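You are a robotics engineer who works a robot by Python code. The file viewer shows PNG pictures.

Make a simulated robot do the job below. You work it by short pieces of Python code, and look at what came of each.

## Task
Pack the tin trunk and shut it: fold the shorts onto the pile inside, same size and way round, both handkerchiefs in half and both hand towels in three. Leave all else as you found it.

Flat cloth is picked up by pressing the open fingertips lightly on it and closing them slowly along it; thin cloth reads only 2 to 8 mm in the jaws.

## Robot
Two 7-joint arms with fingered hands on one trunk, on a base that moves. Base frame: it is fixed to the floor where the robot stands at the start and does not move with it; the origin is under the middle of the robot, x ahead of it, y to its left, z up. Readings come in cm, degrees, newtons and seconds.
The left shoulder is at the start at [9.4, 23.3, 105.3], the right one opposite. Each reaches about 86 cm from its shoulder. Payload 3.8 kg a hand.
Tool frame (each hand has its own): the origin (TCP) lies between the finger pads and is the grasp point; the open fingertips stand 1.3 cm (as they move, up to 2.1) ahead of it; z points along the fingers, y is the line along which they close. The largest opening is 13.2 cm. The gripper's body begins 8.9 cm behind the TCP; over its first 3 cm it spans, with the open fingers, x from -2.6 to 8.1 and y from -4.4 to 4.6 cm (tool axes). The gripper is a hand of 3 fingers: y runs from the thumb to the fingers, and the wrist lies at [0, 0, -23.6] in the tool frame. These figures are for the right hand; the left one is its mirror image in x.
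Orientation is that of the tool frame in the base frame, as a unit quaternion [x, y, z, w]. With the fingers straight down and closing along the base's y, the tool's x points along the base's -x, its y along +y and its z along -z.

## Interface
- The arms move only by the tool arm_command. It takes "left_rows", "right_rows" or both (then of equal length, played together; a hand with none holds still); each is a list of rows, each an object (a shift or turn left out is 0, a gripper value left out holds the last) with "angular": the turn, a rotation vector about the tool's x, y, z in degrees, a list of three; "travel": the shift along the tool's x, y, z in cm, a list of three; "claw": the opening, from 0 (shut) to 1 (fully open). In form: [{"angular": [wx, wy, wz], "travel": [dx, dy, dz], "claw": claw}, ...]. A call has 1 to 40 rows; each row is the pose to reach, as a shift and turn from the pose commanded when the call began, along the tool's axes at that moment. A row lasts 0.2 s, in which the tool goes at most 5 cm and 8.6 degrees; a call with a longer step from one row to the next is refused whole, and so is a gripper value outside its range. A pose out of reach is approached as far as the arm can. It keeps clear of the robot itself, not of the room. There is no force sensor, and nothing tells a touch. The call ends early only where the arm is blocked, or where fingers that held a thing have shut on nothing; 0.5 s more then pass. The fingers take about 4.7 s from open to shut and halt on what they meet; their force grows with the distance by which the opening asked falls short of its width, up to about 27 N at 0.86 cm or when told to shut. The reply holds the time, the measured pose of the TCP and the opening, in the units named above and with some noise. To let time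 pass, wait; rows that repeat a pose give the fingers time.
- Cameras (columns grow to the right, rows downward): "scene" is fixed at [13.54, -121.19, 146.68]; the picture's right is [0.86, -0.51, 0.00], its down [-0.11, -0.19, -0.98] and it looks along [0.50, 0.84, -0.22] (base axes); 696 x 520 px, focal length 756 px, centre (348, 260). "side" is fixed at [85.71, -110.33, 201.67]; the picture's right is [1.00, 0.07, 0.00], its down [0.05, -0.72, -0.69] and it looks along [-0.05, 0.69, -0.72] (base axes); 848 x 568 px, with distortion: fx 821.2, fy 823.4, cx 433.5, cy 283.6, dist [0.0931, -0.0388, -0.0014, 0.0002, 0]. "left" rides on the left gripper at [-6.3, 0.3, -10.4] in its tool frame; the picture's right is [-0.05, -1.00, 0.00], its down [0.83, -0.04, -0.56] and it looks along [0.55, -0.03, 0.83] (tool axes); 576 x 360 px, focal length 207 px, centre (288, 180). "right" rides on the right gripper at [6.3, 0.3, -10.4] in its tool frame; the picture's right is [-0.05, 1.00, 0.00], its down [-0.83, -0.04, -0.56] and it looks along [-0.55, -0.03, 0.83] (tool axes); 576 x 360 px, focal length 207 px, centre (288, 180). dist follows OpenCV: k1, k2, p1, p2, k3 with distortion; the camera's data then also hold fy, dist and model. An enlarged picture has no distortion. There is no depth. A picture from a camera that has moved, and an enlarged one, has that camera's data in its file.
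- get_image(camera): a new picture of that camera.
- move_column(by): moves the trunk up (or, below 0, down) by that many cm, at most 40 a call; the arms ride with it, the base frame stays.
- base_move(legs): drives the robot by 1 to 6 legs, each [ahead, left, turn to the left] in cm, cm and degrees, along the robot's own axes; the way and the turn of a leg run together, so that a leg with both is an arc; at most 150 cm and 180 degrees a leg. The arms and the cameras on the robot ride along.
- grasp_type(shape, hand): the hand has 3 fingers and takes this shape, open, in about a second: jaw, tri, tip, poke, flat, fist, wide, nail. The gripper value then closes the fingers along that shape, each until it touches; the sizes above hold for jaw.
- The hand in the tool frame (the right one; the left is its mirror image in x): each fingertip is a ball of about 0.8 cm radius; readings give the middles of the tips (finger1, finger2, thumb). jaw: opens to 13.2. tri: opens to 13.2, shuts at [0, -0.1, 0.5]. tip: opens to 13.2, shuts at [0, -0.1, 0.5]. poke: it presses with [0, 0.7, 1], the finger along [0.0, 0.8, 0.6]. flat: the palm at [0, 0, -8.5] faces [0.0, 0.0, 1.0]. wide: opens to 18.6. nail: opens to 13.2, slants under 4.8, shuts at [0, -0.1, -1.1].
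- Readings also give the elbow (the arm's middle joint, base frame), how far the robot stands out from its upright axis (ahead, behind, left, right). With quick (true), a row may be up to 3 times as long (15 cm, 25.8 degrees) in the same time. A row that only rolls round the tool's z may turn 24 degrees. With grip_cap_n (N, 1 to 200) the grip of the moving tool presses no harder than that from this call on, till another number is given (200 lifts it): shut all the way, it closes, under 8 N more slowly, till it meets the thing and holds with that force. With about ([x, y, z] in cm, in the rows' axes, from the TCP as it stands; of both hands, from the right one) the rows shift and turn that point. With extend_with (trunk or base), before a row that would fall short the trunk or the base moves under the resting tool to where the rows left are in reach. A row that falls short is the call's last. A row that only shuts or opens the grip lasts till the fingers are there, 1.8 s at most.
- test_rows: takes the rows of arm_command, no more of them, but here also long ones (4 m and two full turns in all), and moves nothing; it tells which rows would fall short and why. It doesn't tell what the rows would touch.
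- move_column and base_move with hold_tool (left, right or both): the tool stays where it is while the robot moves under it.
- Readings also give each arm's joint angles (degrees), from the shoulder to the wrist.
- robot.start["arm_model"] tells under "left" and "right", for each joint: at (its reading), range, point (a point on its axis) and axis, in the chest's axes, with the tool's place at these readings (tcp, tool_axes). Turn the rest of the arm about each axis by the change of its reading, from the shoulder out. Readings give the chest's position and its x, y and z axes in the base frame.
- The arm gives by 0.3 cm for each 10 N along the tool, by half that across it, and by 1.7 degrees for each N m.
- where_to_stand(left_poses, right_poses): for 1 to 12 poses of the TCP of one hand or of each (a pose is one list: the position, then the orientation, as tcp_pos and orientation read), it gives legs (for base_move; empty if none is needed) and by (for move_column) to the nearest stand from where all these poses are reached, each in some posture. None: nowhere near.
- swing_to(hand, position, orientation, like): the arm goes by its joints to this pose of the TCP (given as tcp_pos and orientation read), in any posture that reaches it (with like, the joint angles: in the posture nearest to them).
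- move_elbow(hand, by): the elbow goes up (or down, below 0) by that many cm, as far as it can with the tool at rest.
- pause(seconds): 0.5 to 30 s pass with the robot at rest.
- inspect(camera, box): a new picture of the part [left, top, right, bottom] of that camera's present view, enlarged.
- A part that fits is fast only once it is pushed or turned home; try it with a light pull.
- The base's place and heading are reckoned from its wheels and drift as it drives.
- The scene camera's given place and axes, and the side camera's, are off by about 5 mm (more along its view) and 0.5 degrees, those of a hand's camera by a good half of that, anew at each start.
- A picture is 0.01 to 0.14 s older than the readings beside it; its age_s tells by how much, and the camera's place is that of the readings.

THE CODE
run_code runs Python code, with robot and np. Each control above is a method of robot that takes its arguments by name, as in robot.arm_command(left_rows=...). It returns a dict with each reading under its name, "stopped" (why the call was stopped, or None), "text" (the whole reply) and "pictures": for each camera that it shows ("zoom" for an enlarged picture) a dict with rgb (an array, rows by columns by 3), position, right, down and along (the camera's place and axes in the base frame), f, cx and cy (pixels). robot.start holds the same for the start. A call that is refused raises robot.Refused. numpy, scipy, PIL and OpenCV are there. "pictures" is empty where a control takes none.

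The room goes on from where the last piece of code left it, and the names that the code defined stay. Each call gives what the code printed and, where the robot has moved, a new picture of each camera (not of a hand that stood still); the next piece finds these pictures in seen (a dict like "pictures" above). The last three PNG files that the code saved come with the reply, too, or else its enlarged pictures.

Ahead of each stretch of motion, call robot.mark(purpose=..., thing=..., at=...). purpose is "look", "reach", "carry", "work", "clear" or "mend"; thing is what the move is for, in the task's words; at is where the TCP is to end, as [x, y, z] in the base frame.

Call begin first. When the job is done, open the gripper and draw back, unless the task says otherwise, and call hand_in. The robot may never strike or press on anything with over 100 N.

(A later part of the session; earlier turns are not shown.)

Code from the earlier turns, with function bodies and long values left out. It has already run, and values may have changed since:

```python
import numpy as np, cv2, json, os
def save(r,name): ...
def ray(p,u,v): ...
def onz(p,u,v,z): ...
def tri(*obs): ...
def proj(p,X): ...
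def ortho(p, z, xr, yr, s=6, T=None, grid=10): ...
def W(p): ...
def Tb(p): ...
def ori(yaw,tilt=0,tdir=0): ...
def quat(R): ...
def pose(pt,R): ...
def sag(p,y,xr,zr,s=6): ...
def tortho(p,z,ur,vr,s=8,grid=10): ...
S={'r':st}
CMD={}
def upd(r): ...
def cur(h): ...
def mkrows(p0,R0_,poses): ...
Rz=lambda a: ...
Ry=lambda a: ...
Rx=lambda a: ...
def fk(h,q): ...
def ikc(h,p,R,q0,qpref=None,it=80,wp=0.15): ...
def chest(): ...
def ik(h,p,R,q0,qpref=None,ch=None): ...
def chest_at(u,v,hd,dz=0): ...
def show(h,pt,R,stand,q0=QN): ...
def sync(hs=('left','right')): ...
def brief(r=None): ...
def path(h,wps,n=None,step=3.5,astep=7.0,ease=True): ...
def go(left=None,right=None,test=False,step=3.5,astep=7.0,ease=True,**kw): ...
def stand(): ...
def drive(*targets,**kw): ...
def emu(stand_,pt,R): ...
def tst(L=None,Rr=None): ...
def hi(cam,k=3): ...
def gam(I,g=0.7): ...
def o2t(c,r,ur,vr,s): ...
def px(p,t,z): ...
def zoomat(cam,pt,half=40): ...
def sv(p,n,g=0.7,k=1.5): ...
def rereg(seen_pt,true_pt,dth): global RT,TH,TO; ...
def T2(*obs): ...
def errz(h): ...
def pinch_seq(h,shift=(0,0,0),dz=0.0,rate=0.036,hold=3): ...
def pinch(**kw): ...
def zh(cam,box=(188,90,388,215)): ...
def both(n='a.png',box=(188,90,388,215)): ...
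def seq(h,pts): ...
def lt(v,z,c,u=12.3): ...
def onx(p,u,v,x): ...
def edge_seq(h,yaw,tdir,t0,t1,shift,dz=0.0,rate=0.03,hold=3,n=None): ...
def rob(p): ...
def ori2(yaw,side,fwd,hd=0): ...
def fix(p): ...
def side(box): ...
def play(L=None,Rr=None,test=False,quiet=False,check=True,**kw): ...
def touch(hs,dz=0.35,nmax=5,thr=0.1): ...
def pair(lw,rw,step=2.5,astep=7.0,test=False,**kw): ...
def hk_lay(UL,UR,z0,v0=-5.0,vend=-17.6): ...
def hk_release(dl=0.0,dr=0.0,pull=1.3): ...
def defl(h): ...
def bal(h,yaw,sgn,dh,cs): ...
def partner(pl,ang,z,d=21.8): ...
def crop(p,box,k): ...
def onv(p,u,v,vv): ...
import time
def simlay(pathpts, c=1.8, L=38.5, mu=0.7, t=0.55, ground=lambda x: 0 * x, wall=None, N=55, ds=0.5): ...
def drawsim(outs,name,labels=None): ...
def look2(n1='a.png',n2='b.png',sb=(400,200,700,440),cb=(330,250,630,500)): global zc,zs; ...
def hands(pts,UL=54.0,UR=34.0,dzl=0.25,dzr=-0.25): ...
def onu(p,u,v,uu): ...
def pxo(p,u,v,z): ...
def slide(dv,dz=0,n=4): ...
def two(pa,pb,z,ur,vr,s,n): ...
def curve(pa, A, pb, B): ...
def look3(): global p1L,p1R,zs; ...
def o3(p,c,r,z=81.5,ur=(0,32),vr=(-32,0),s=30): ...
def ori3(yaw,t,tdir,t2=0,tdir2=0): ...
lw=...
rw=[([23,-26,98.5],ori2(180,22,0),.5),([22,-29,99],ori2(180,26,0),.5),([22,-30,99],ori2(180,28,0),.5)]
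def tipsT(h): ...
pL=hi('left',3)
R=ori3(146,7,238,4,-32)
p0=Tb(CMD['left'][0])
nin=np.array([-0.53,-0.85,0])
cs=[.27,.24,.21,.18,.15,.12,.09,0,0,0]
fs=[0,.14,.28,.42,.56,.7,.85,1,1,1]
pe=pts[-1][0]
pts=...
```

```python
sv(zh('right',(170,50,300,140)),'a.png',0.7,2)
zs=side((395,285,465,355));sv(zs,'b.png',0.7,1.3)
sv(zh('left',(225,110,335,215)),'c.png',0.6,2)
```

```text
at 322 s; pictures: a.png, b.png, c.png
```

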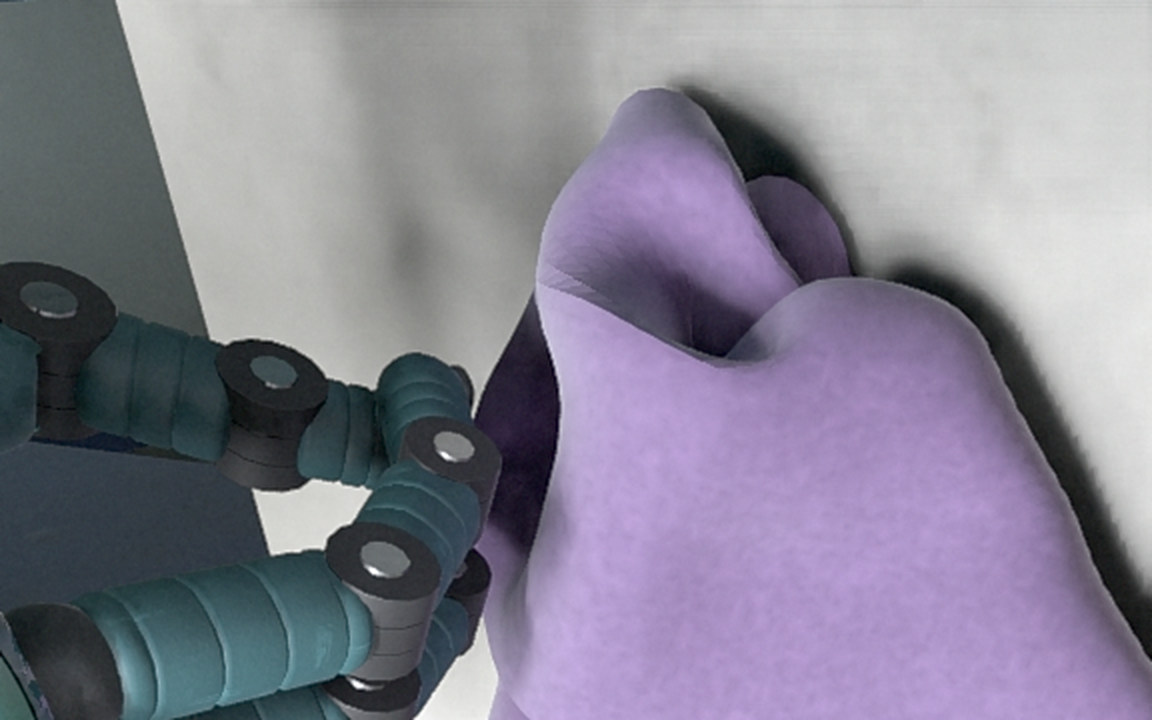

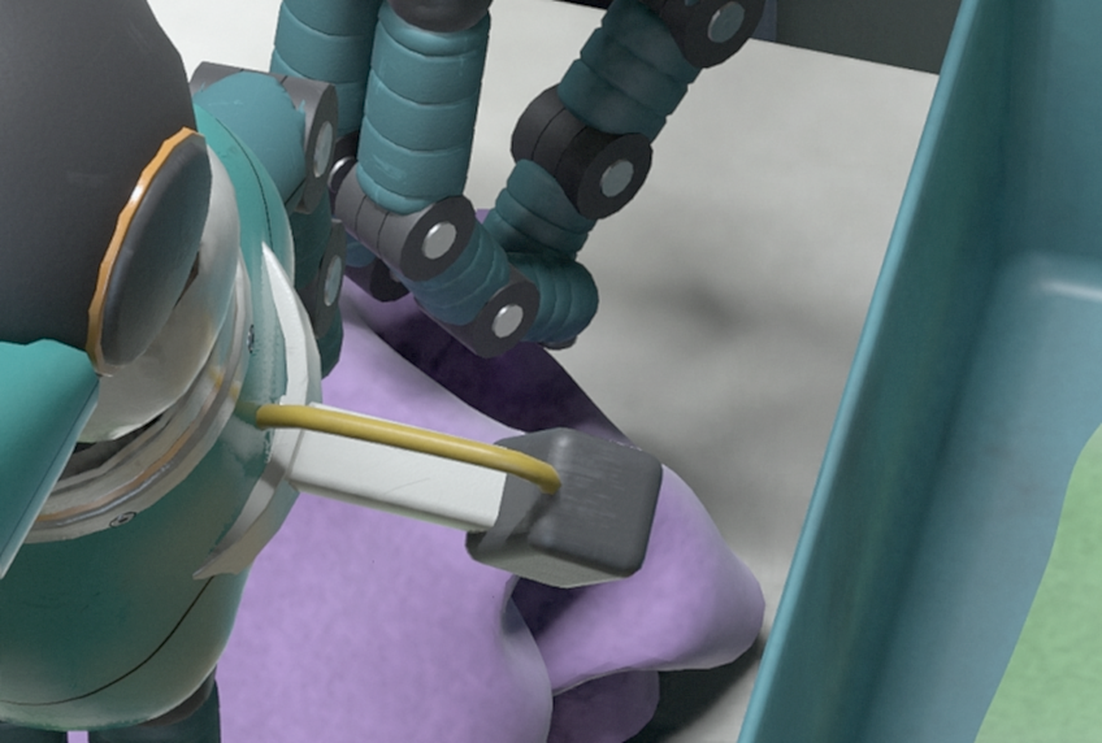

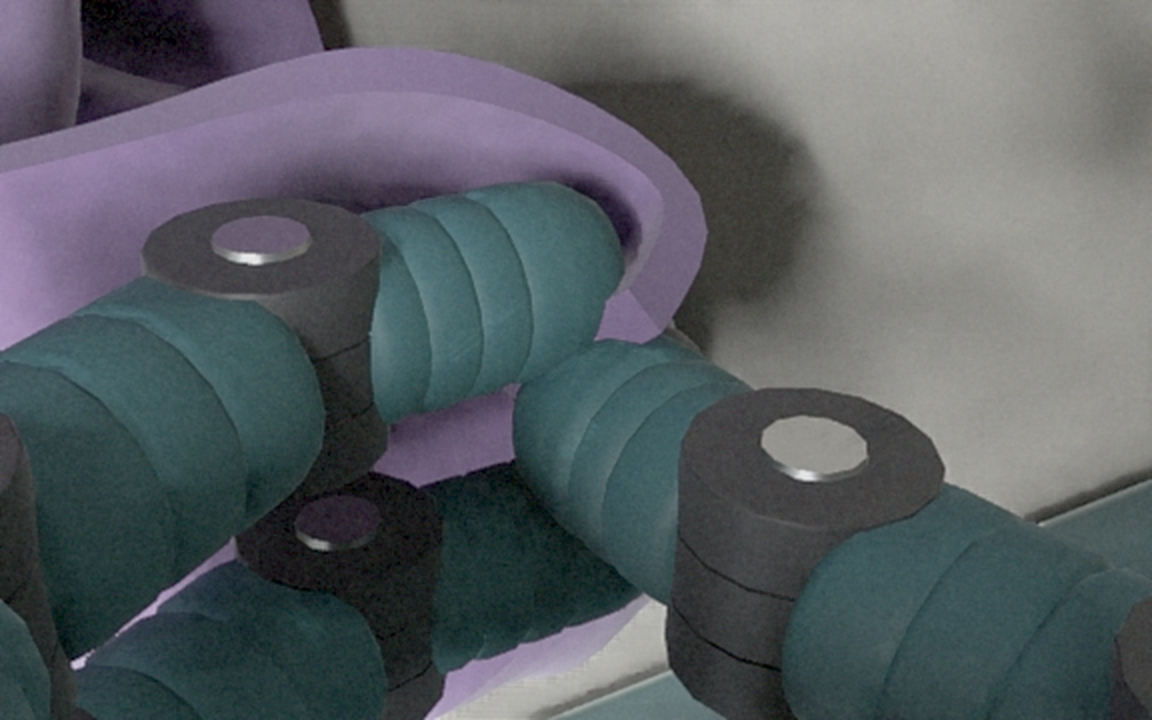

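```python
robot.mark(purpose='work',thing='purple hand towel',at=list(map(float,W([20,-14,128]))))
lw=[([21,-12,96],ori2(135,0,0)),([20,-13.5,112],ori2(110,-5,8)),([20,-14,128],ori2(90,-12,18))]
rw=[([22,-32,99.5],ori2(180,35,0),.5),([22,-34,101],ori2(180,48,0),.5),([22,-35,102],ori2(180,55,0),.5)]
pair(lw,rw,step=2.6);print(S['r']['left_fingertips'])
ps=fix(hi('side',2));pc=fix(hi('scene',2))
sv(crop(ps,(560,250,1100,800),2),'a.png',0.75,1);sv(crop(pc,(400,300,900,1040),1.5),'b.png',0.75,1)
pR=hi('right',2);sv(pR,'c.png',0.7,1)
```

```text
left T [ 20.11 -14.04 128.02] err [ 0.11 -0.04  0.02] gap 0.07 q [169.6  68.3 -66.8  88.6 -52.9 115.4  76.4]
right T [ 22.02 -35.07 101.95] err [ 0.02 -0.07 -0.05] gap 6.54 q [102.5  91.4 -50.6 125.5 -39.4  52.9 -40.7]
[[-1.19, 0.59, 0.41], [1.21, 0.18, 0.22], [0.0, 0.03, -0.06]]
at 329 s; pictures: scene, right, left, side, a.png, b.png, c.png
```

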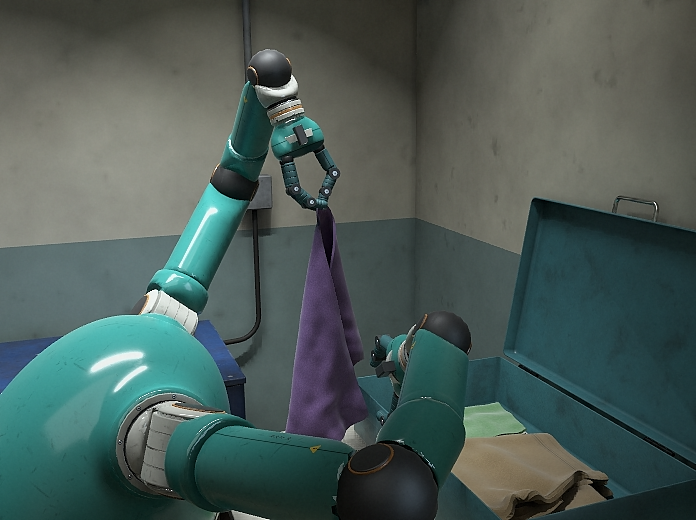

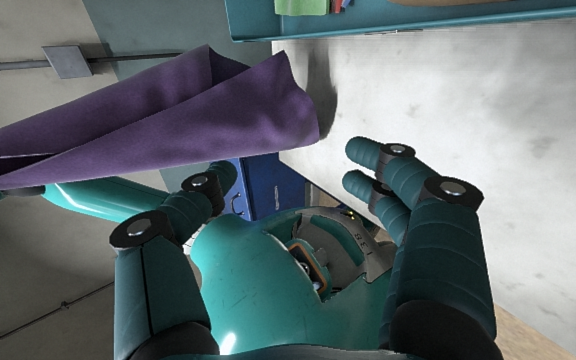

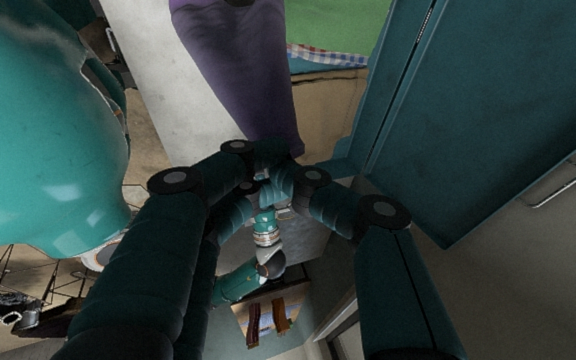

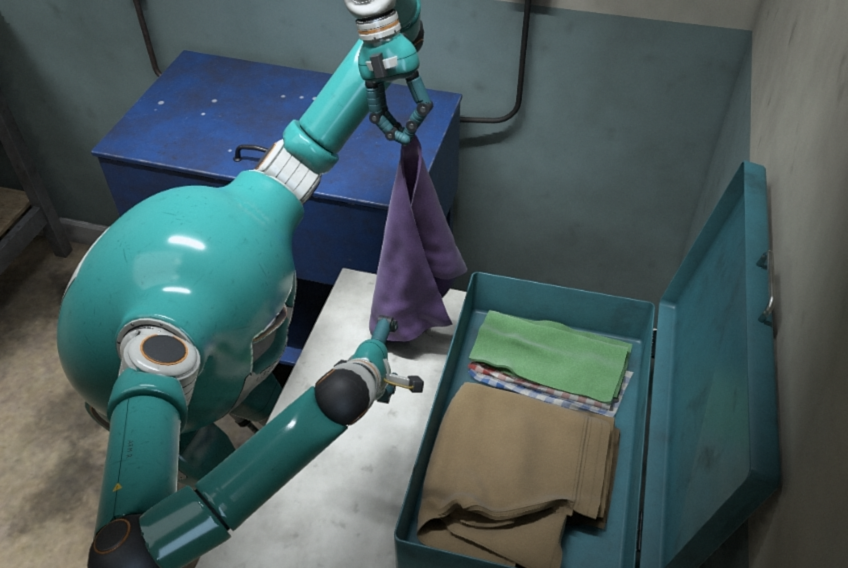

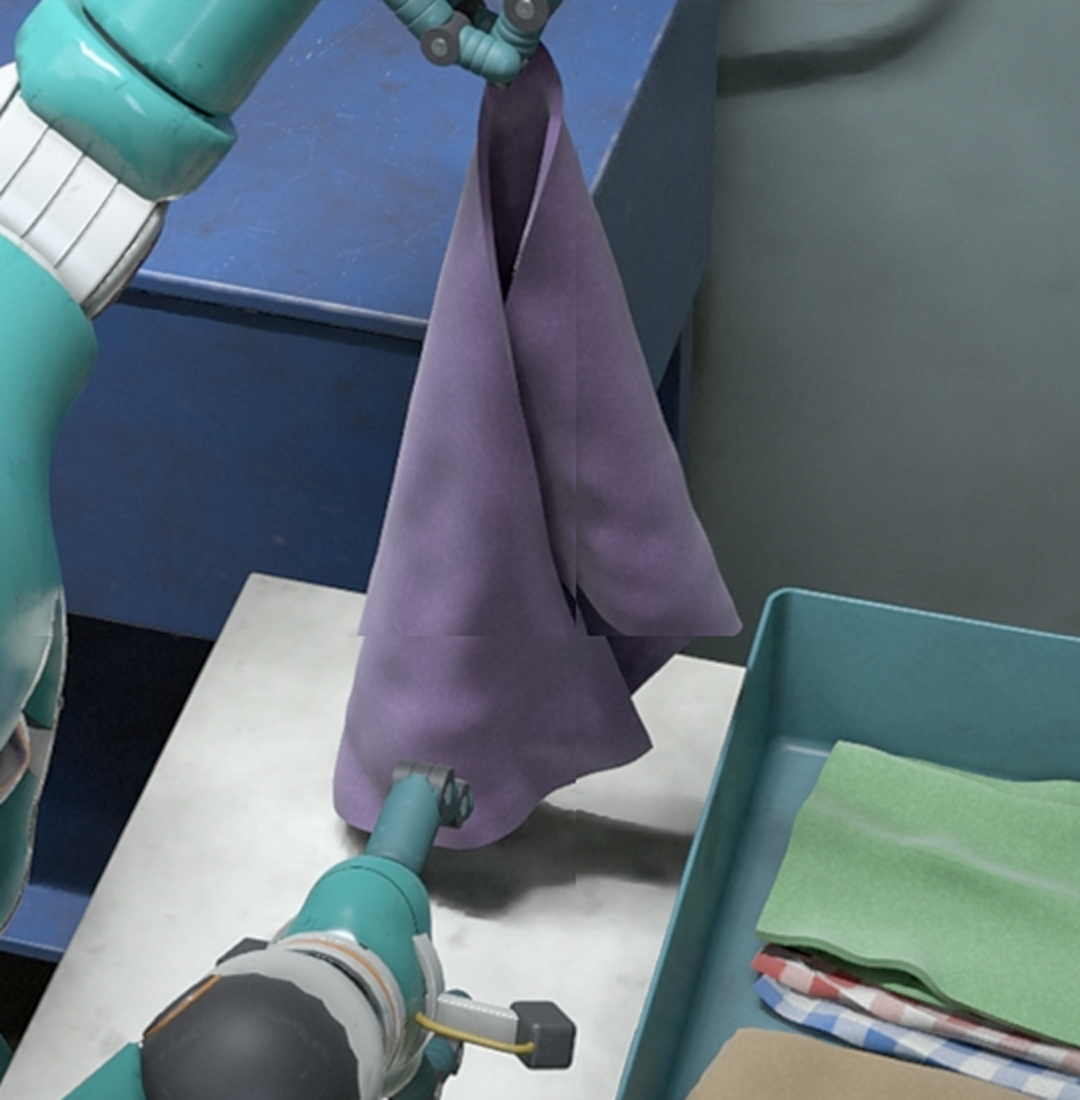

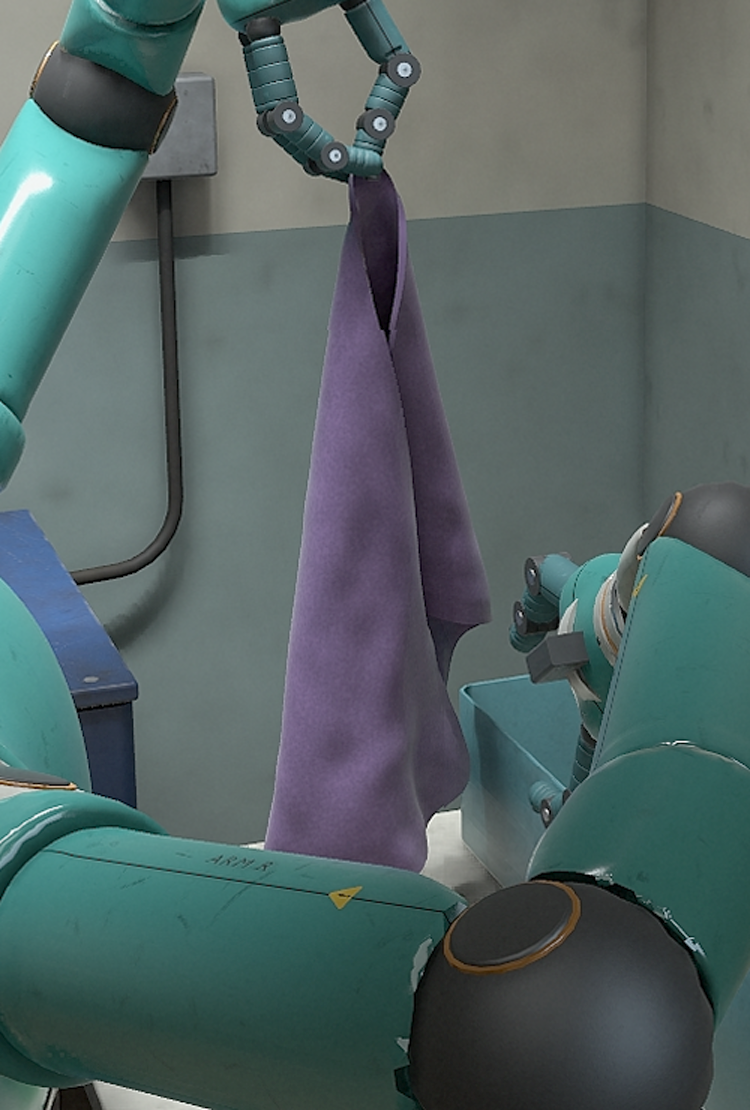

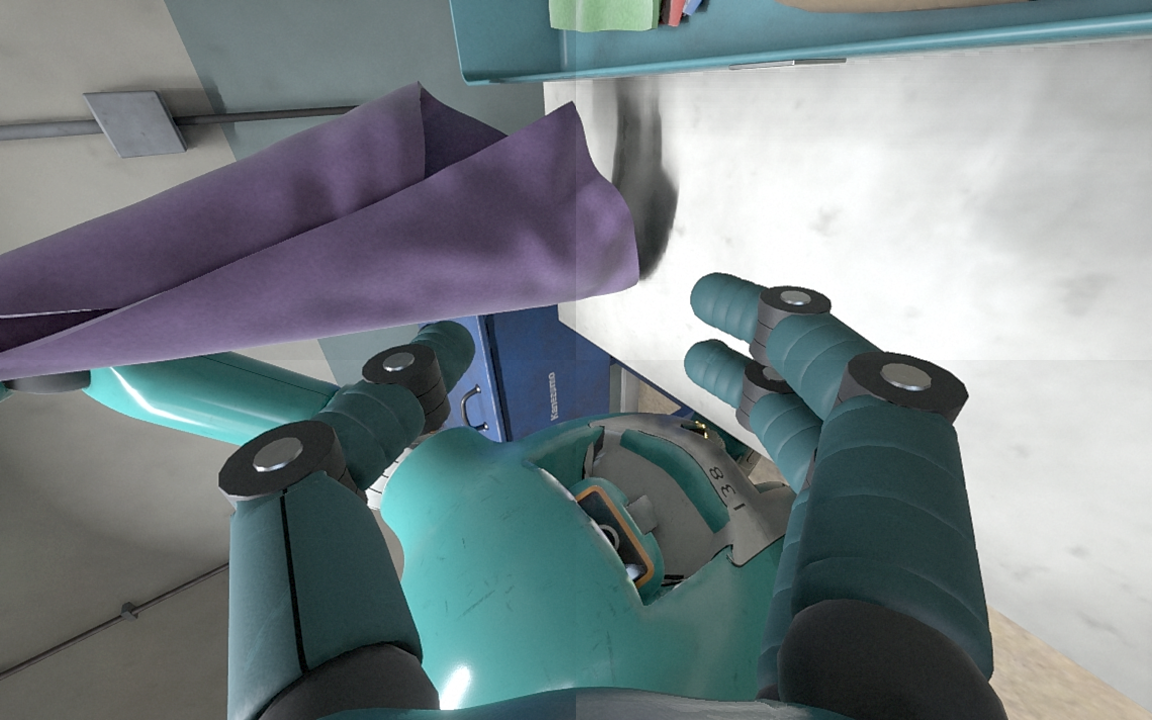

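```python
zs=side((340,130,500,350));zc=fix(robot.inspect(camera='scene',box=[270,195,400,445])['pictures']['zoom']);zr=zh('right',(0,30,330,200))
sv(zs,'a.png',0.6,2);sv(zc,'b.png',0.6,2);sv(zr,'c.png',0.6,2.2);print(zs['rgb'].shape,zc['rgb'].shape)
```

```text
(572, 848, 3) (520, 696, 3)
at 331 s; pictures: a.png, b.png, c.png
```

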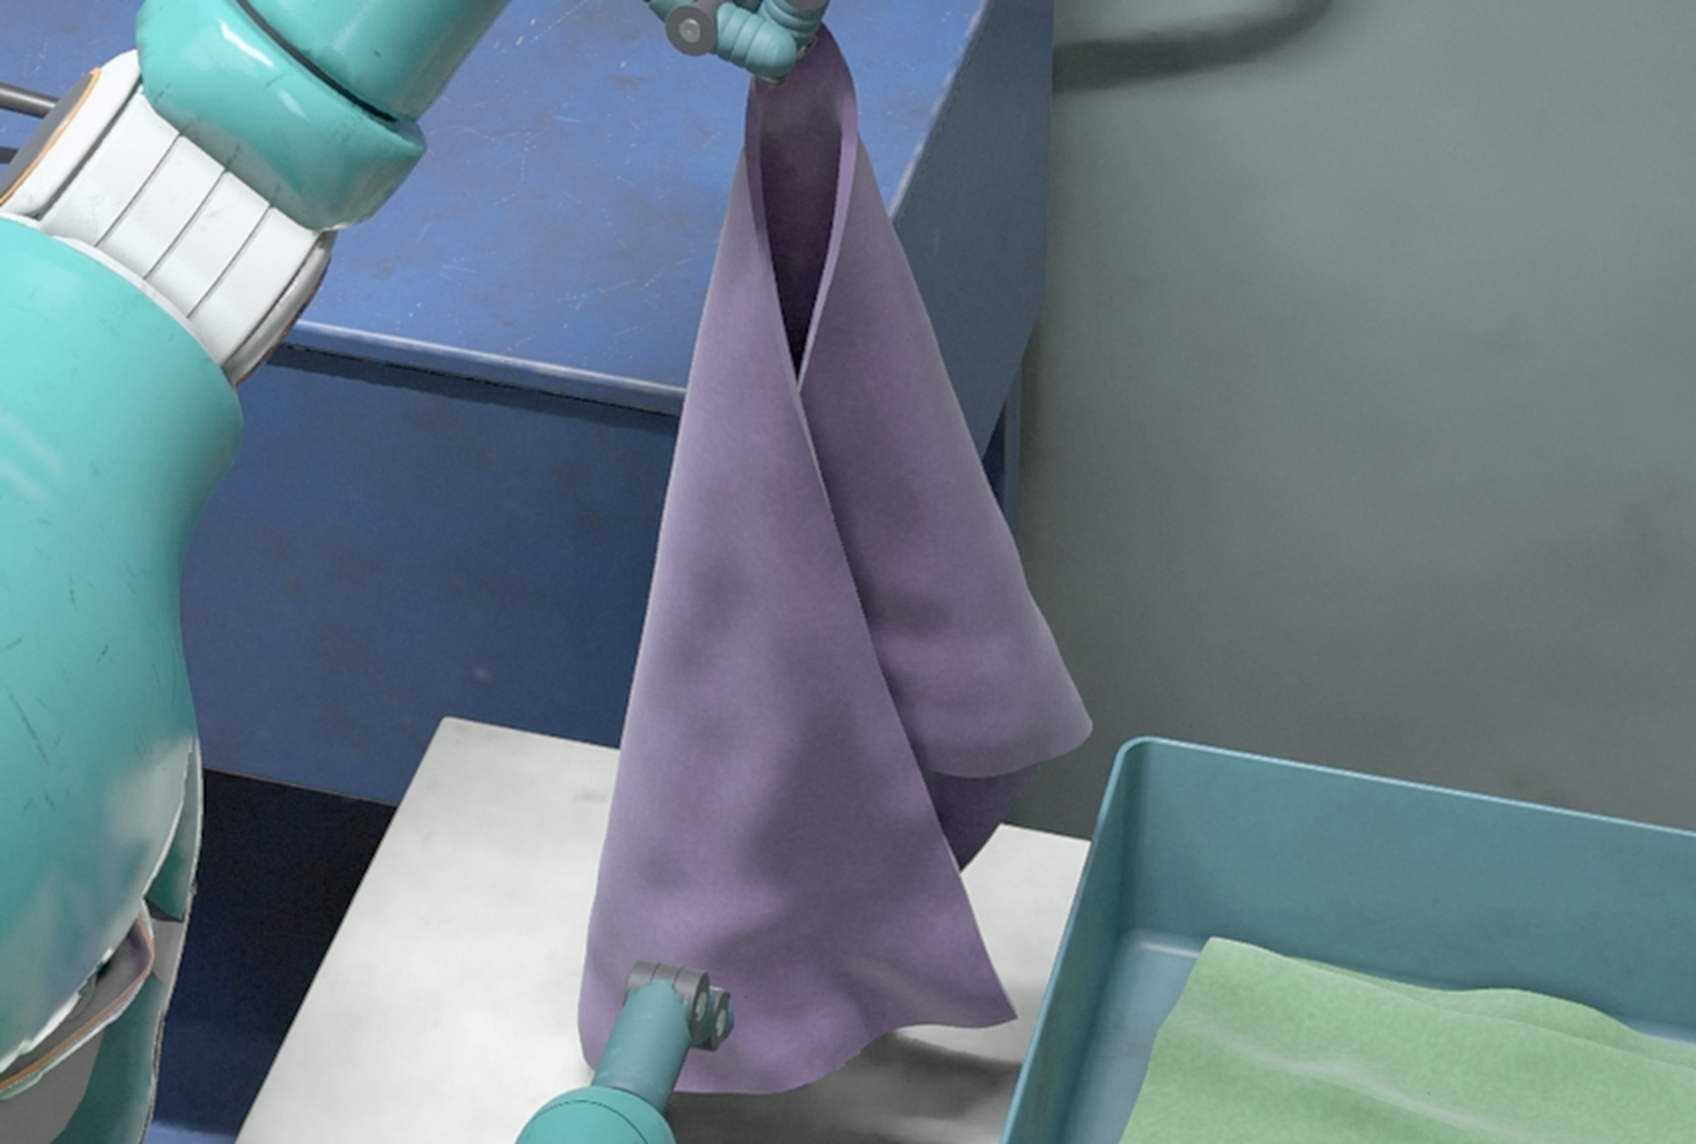

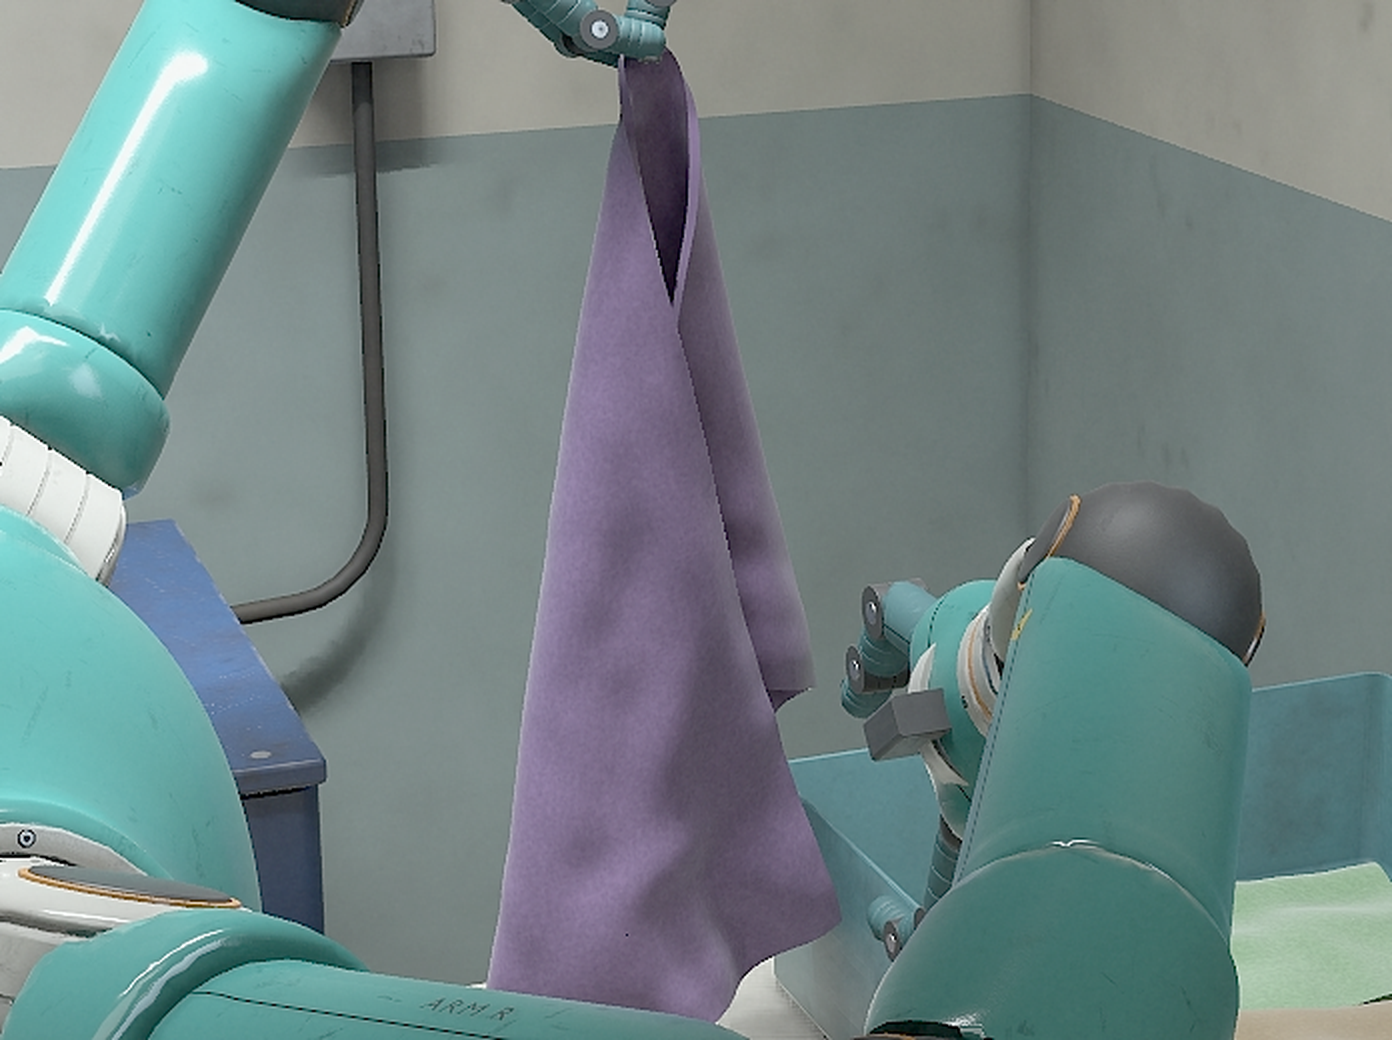

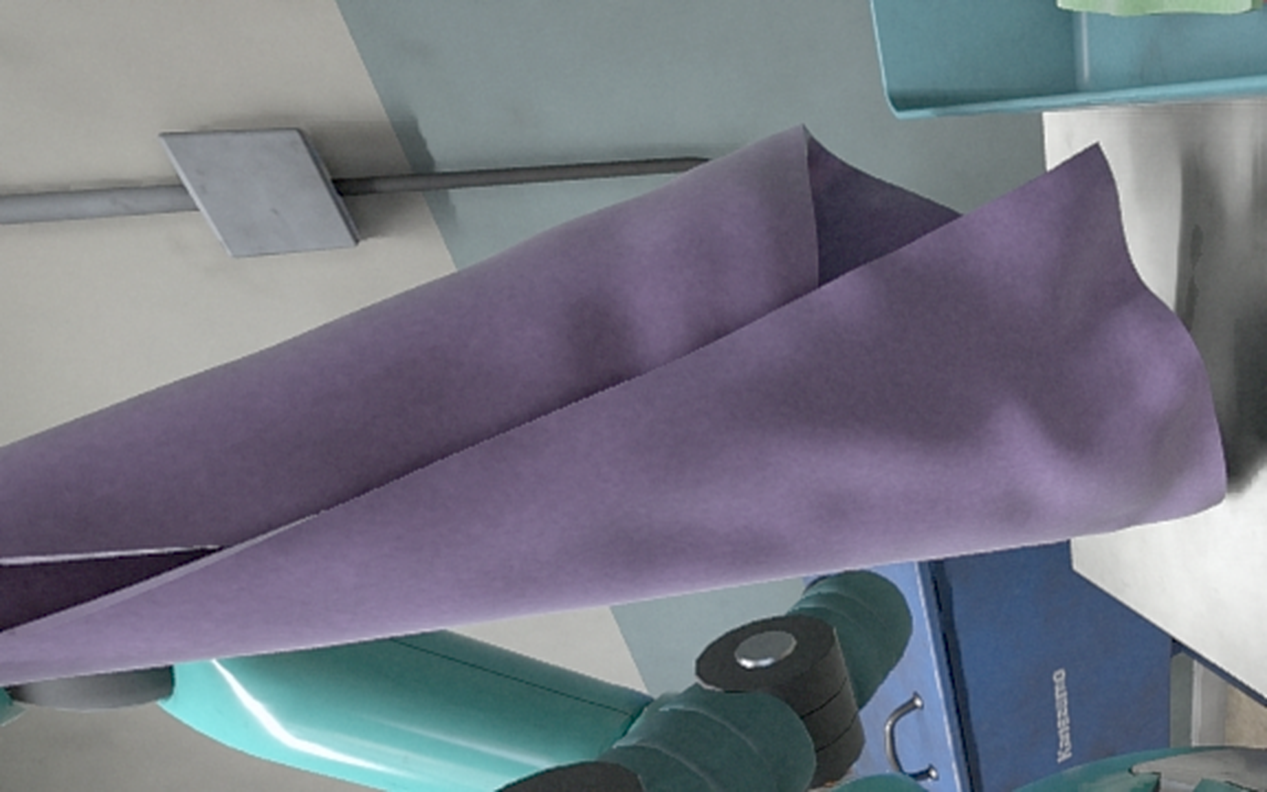

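```python
def snap():
    global zs,zc,zr
    zs=side((340,130,500,350));zc=fix(robot.inspect(camera='scene',box=[270,195,400,445])['pictures']['zoom']);zr=zh('right',(0,30,330,200))
Rr_=T2((zs,1016/2,1018/2),(zc,840/2,920/2),(zr,1099/2.2,143/2.2))
T2((zs,1091/2,725/2),(zc,814/2,686/2),(zr,804/2.2,125/2.2))
print('long edge');curve(zr,np.array([(1040,175),(960,215),(820,287),(640,375)])/2.2,zs,np.array([(1016,1018),(985,950),(960,875),(920,770),(870,630),(830,490),(800,385)])/2)
print('short edge');curve(zr,np.array([(1118,190),(1135,270),(1180,320),(1210,380),(1226,490)])/2.2,zs,np.array([(1016,1018),(950,1027),(900,1027),(850,1060),(800,1090),(700,1092),(590,1065)])/2)
snap();sv(zr,'c.png',0.6,2.2)
```

```text
[ 27.52 -16.43  88.61] [0.21, 0.45, 0.3]
[ 28.56 -10.37  97.18] [0.38, 0.42, 0.07]
long edge
[ 26.8 -17.4  92. ] 0.01
[ 25.9 -17.4  95.2] 0.01
[ 24.4 -17.2 100. ] 0.01
[ 22.9 -17.3 105.5] 0.01
short edge
[ 26.1 -16.7  88.4] 0.0
[ 23.5 -17.5  88.3] 0.0
[ 21.7 -18.7  87.2] 0.01
[ 19.7 -20.3  87. ] 0.01
[ 14.4 -19.4  85.1] 0.01
at 332 s; pictures: c.png
```

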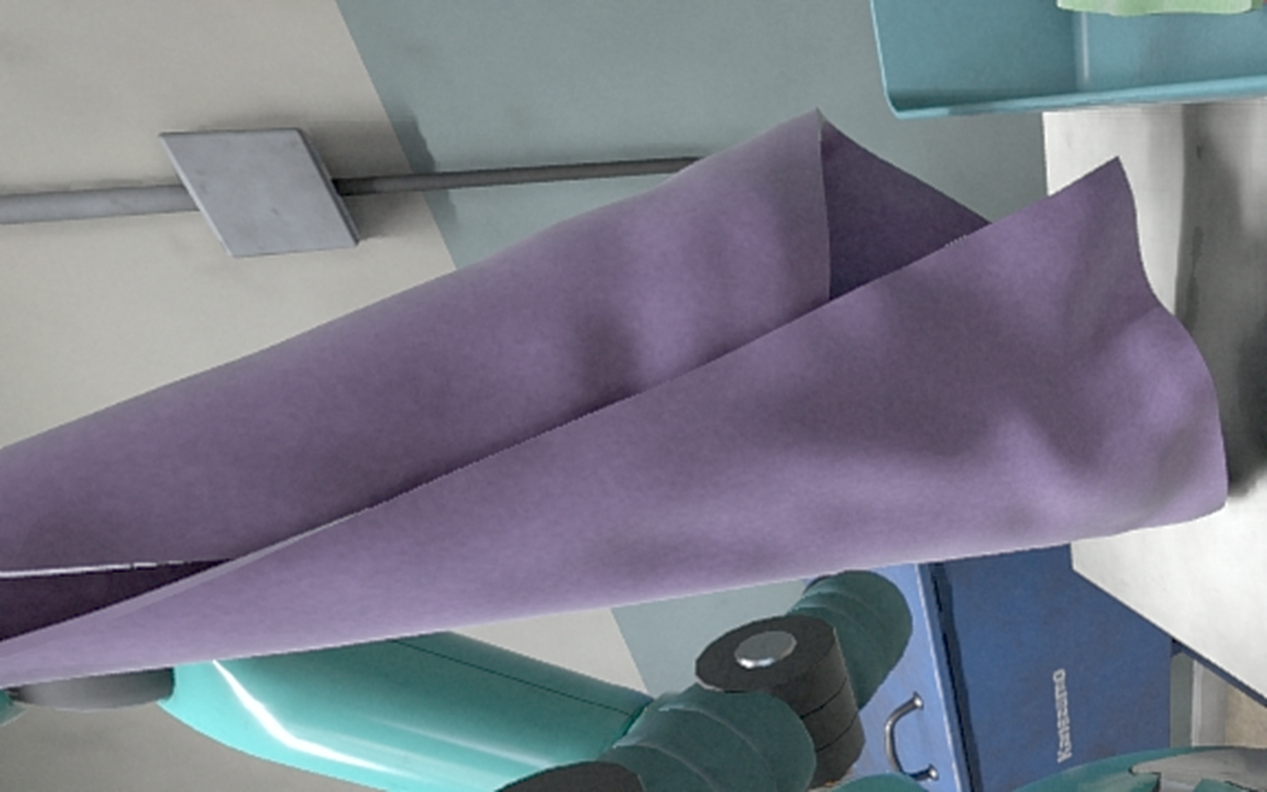

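```python
robot.mark(purpose='carry',thing='purple hand towel',at=list(map(float,W([19,-69,132]))))
drive((-25,-73,0));brief()
lw=[([16,-65,131],ori2(45,-16,24)),([19,-69,132.5],ori2(0,-20,28))]
rw=[([14,-86,101],ori2(225,62,0),.45),([14,-89,99],ori2(268,70,0),.4)]
r=pair(lw,rw,step=2.2,astep=6,test=True)
```

```text
stand [-24.7 -72.6   0.1] None
left T [ 11.42 -58.69 127.96] err [0. 0. 0.] gap 0.07 q [169.6  68.3 -66.8  88.7 -52.9 115.3  76.4]
right T [ 14.89 -79.52 101.94] err [0. 0. 0.] gap 6.54 q [102.6  91.4 -50.7 125.5 -39.4  52.9 -40.7]
every row is in reach
at 337 s; pictures: scene, right, left, side
```

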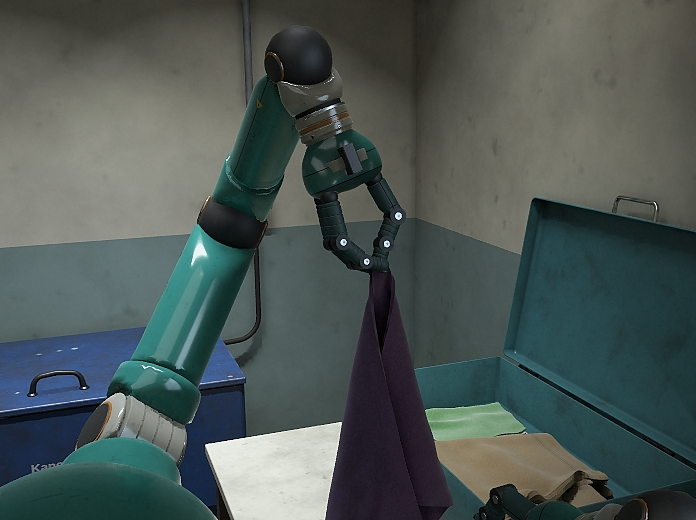

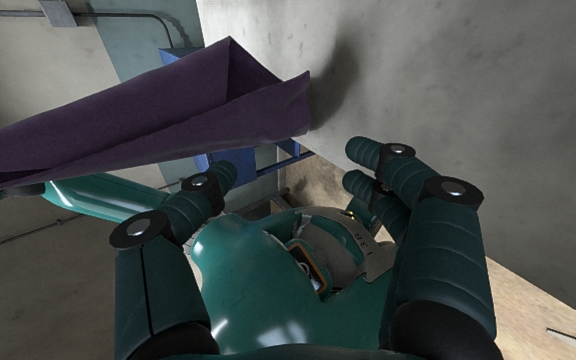

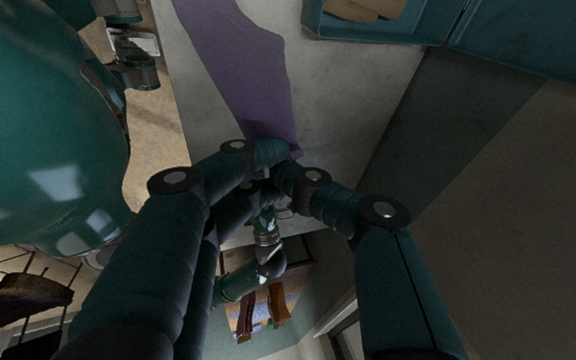

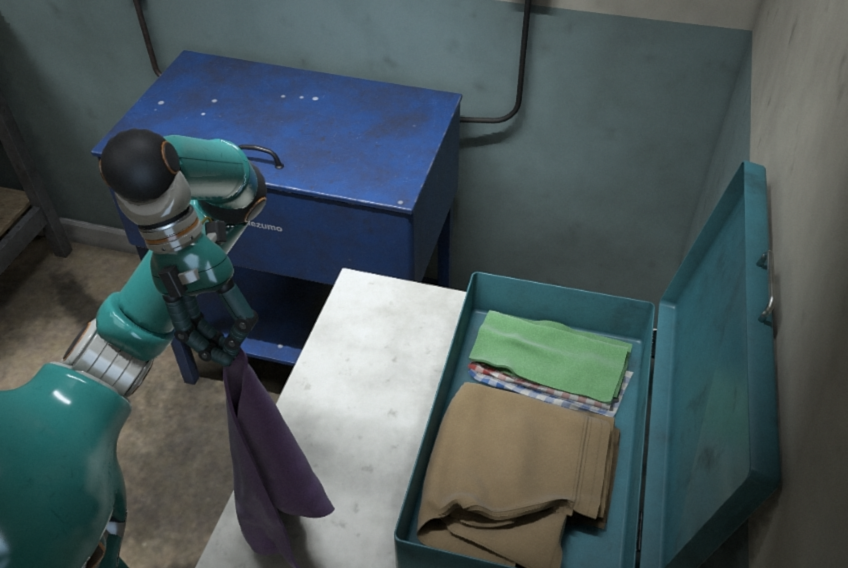

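```python
time.sleep(2.4)
zs=side((170,330,380,568));zc=fix(robot.inspect(camera='scene',box=[290,260,480,520])['pictures']['zoom']);zr=zh('right',(0,20,340,200))
sv(zs,'a.png',0.5,1.6);sv(zc,'b.png',0.5,1.6);sv(zr,'c.png',0.5,2.2)
```

```text
at 339 s; pictures: a.png, b.png, c.png
```

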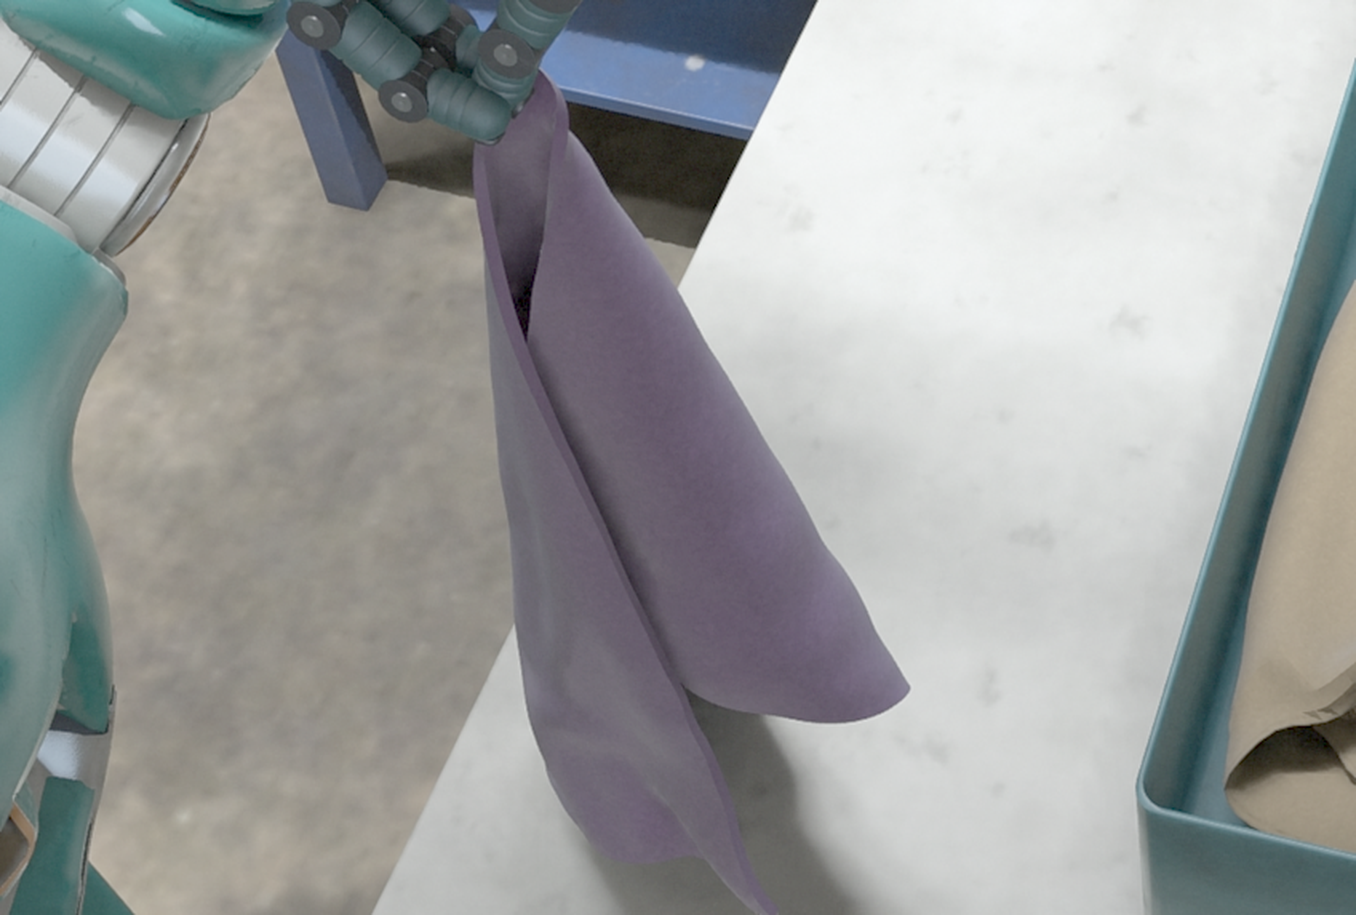

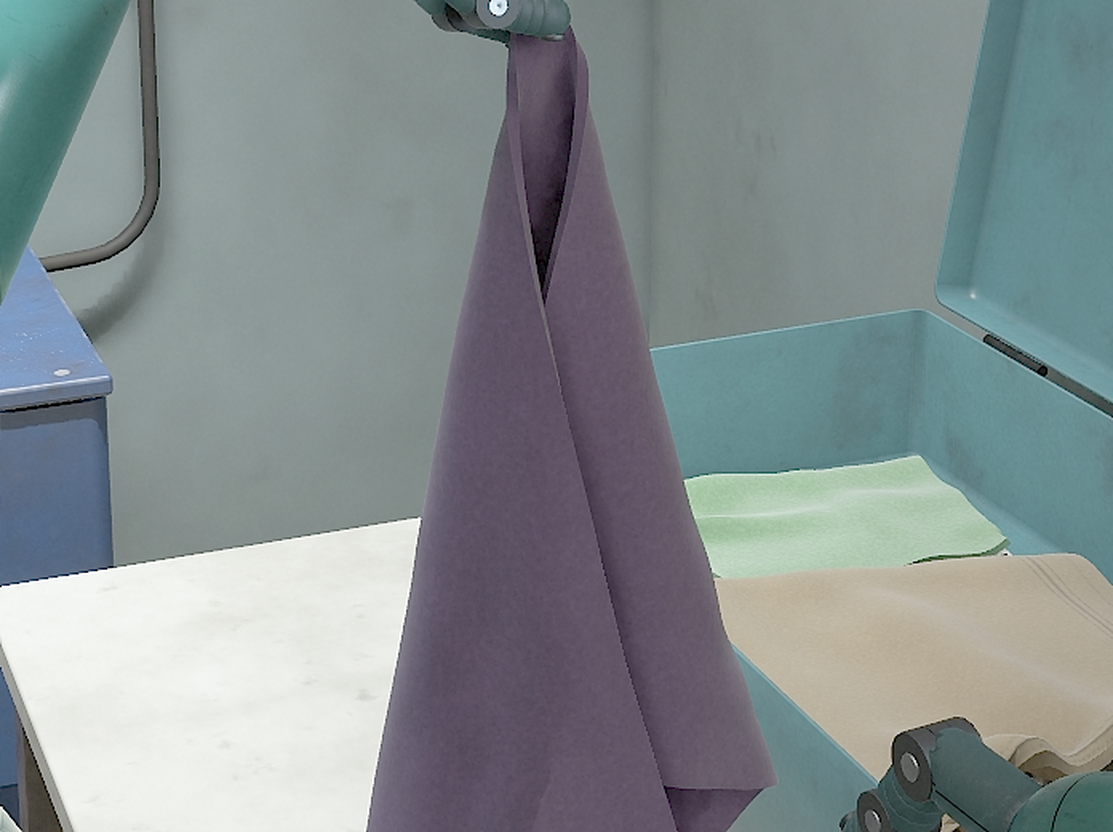

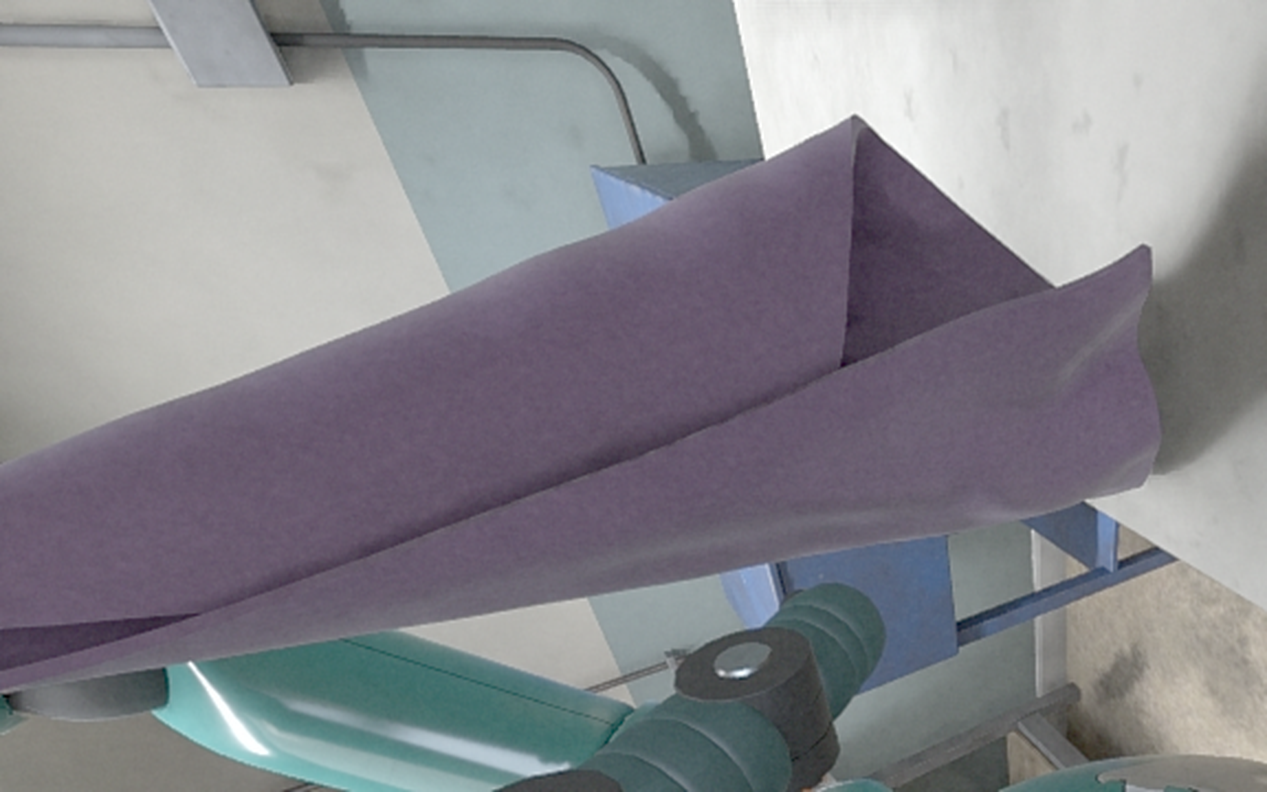

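```python
print('long edge');curve(zr,np.array([(1140,247),(1058,287),(950,320),(842,367),(700,428),(500,502)])/2.2,zs,np.array([(772,914),(745,870),(715,775),(684,690),(640,605),(590,500),(530,350)])/1.6)
print('short edge');curve(zr,np.array([(1148,290),(1138,340),(1155,400),(1160,440)])/2.2,zs,np.array([(765,914),(735,885),(700,857),(650,864),(610,860),(570,810)])/1.6)
```

```text
long edge
[ 17.4 -66.4  90.2] 0.01
[ 16.5 -66.   93.1] 0.01
[ 15.8 -65.3  96.5] 0.01
[ 14.8 -64.2  99.7] 0.01
[ 13.7 -63.6 104. ] 0.0
[ 12.7 -63.3 109.4] 0.01
short edge
[ 15.8 -65.6  89. ] 0.01
[ 13.9 -64.6  88.6] 0.0
[ 11.7 -65.   88. ] 0.01
[  9.9 -65.   87.5] 0.01
at 339 s; pictures: none, as the robot has not moved
```

```python
robot.mark(purpose='reach',thing='purple hand towel',at=list(map(float,W([14.5,-76,97]))))
lw=[([15.5,-63.5,131],ori2(58,-15,23)),([19,-69,133],ori2(25,-18,27))]
rw=[([14.5,-85,101],ori2(225,63,0),.42),([14,-87,99.5],ori2(268,72,0),.36)]
pair(lw,rw,step=2.0,astep=6);time.sleep(2.4)
pR=hi('right',2);sv(pR,'a.png',0.5,1);zs=side((200,330,440,568));sv(zs,'b.png',0.5,1.4);pL=hi('left',2);sv(pL,'c.png',0.5,1)
```

```text
right hand would fall short: row 18 (row 18: joint 7 at its end (1 is at the shoulder); short by 0.2 cm and 5.0 degrees; another posture of the arm reaches the last pose; with extend_with the robot looks for a place from which the rows are in reach)
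Traceback (most recent call last):
  File "code136", line 4, in <module>
    pair(lw,rw,step=2.0,astep=6);time.sleep(2.4)
    ~~~~^^^^^^^^^^^^^^^^^^^^^^^^
  File "code60", line 15, in pair
    return play(out['left'],out['right'],test,**kw)
  File "code49", line 11, in play
    if not ok: raise RuntimeError('rows would fall short')
               ^^^^^^^^^^^^^^^^^^^^^^^^^^^^^^^^^^^^^^^^^^^
RuntimeError: rows would fall short
at 339 s; pictures: scene, side
```

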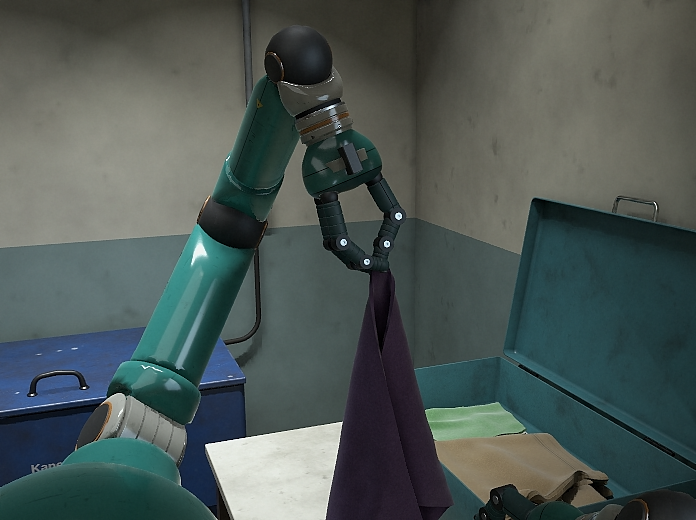

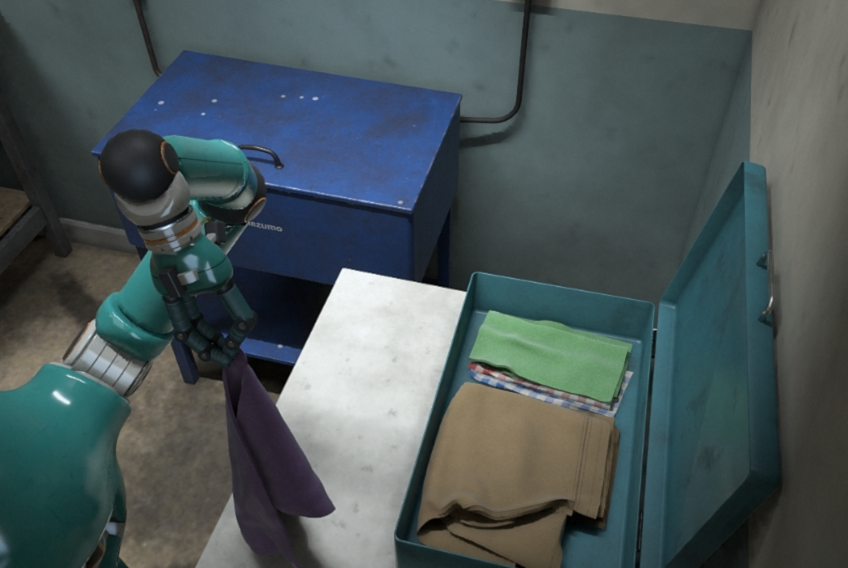

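```python
rw=[([14.5,-85,101],ori2(135,63,0),.42),([14,-87,99.5],ori2(90,72,0),.36)]
pair(lw,rw,step=2.0,astep=6);time.sleep(2.4)
pR=hi('right',2);sv(pR,'a.png',0.5,1);zs=side((200,330,440,568));sv(zs,'b.png',0.5,1.4);pL=hi('left',2);sv(pL,'c.png',0.5,1)
```

```text
left T [ 18.96 -69.08 133.01] err [-0.04 -0.08  0.01] gap 0.03 q [165.9  50.  -59.4  68.5 -71.  110.4  -0.2]
right T [ 14.01 -87.06  99.46] err [ 0.01 -0.06 -0.04] gap 4.76 q [ 84.4 111.8 -58.2 127.9  -0.3  47.1  -1.9]
at 347 s; pictures: scene, right, left, side, a.png, b.png, c.png
```

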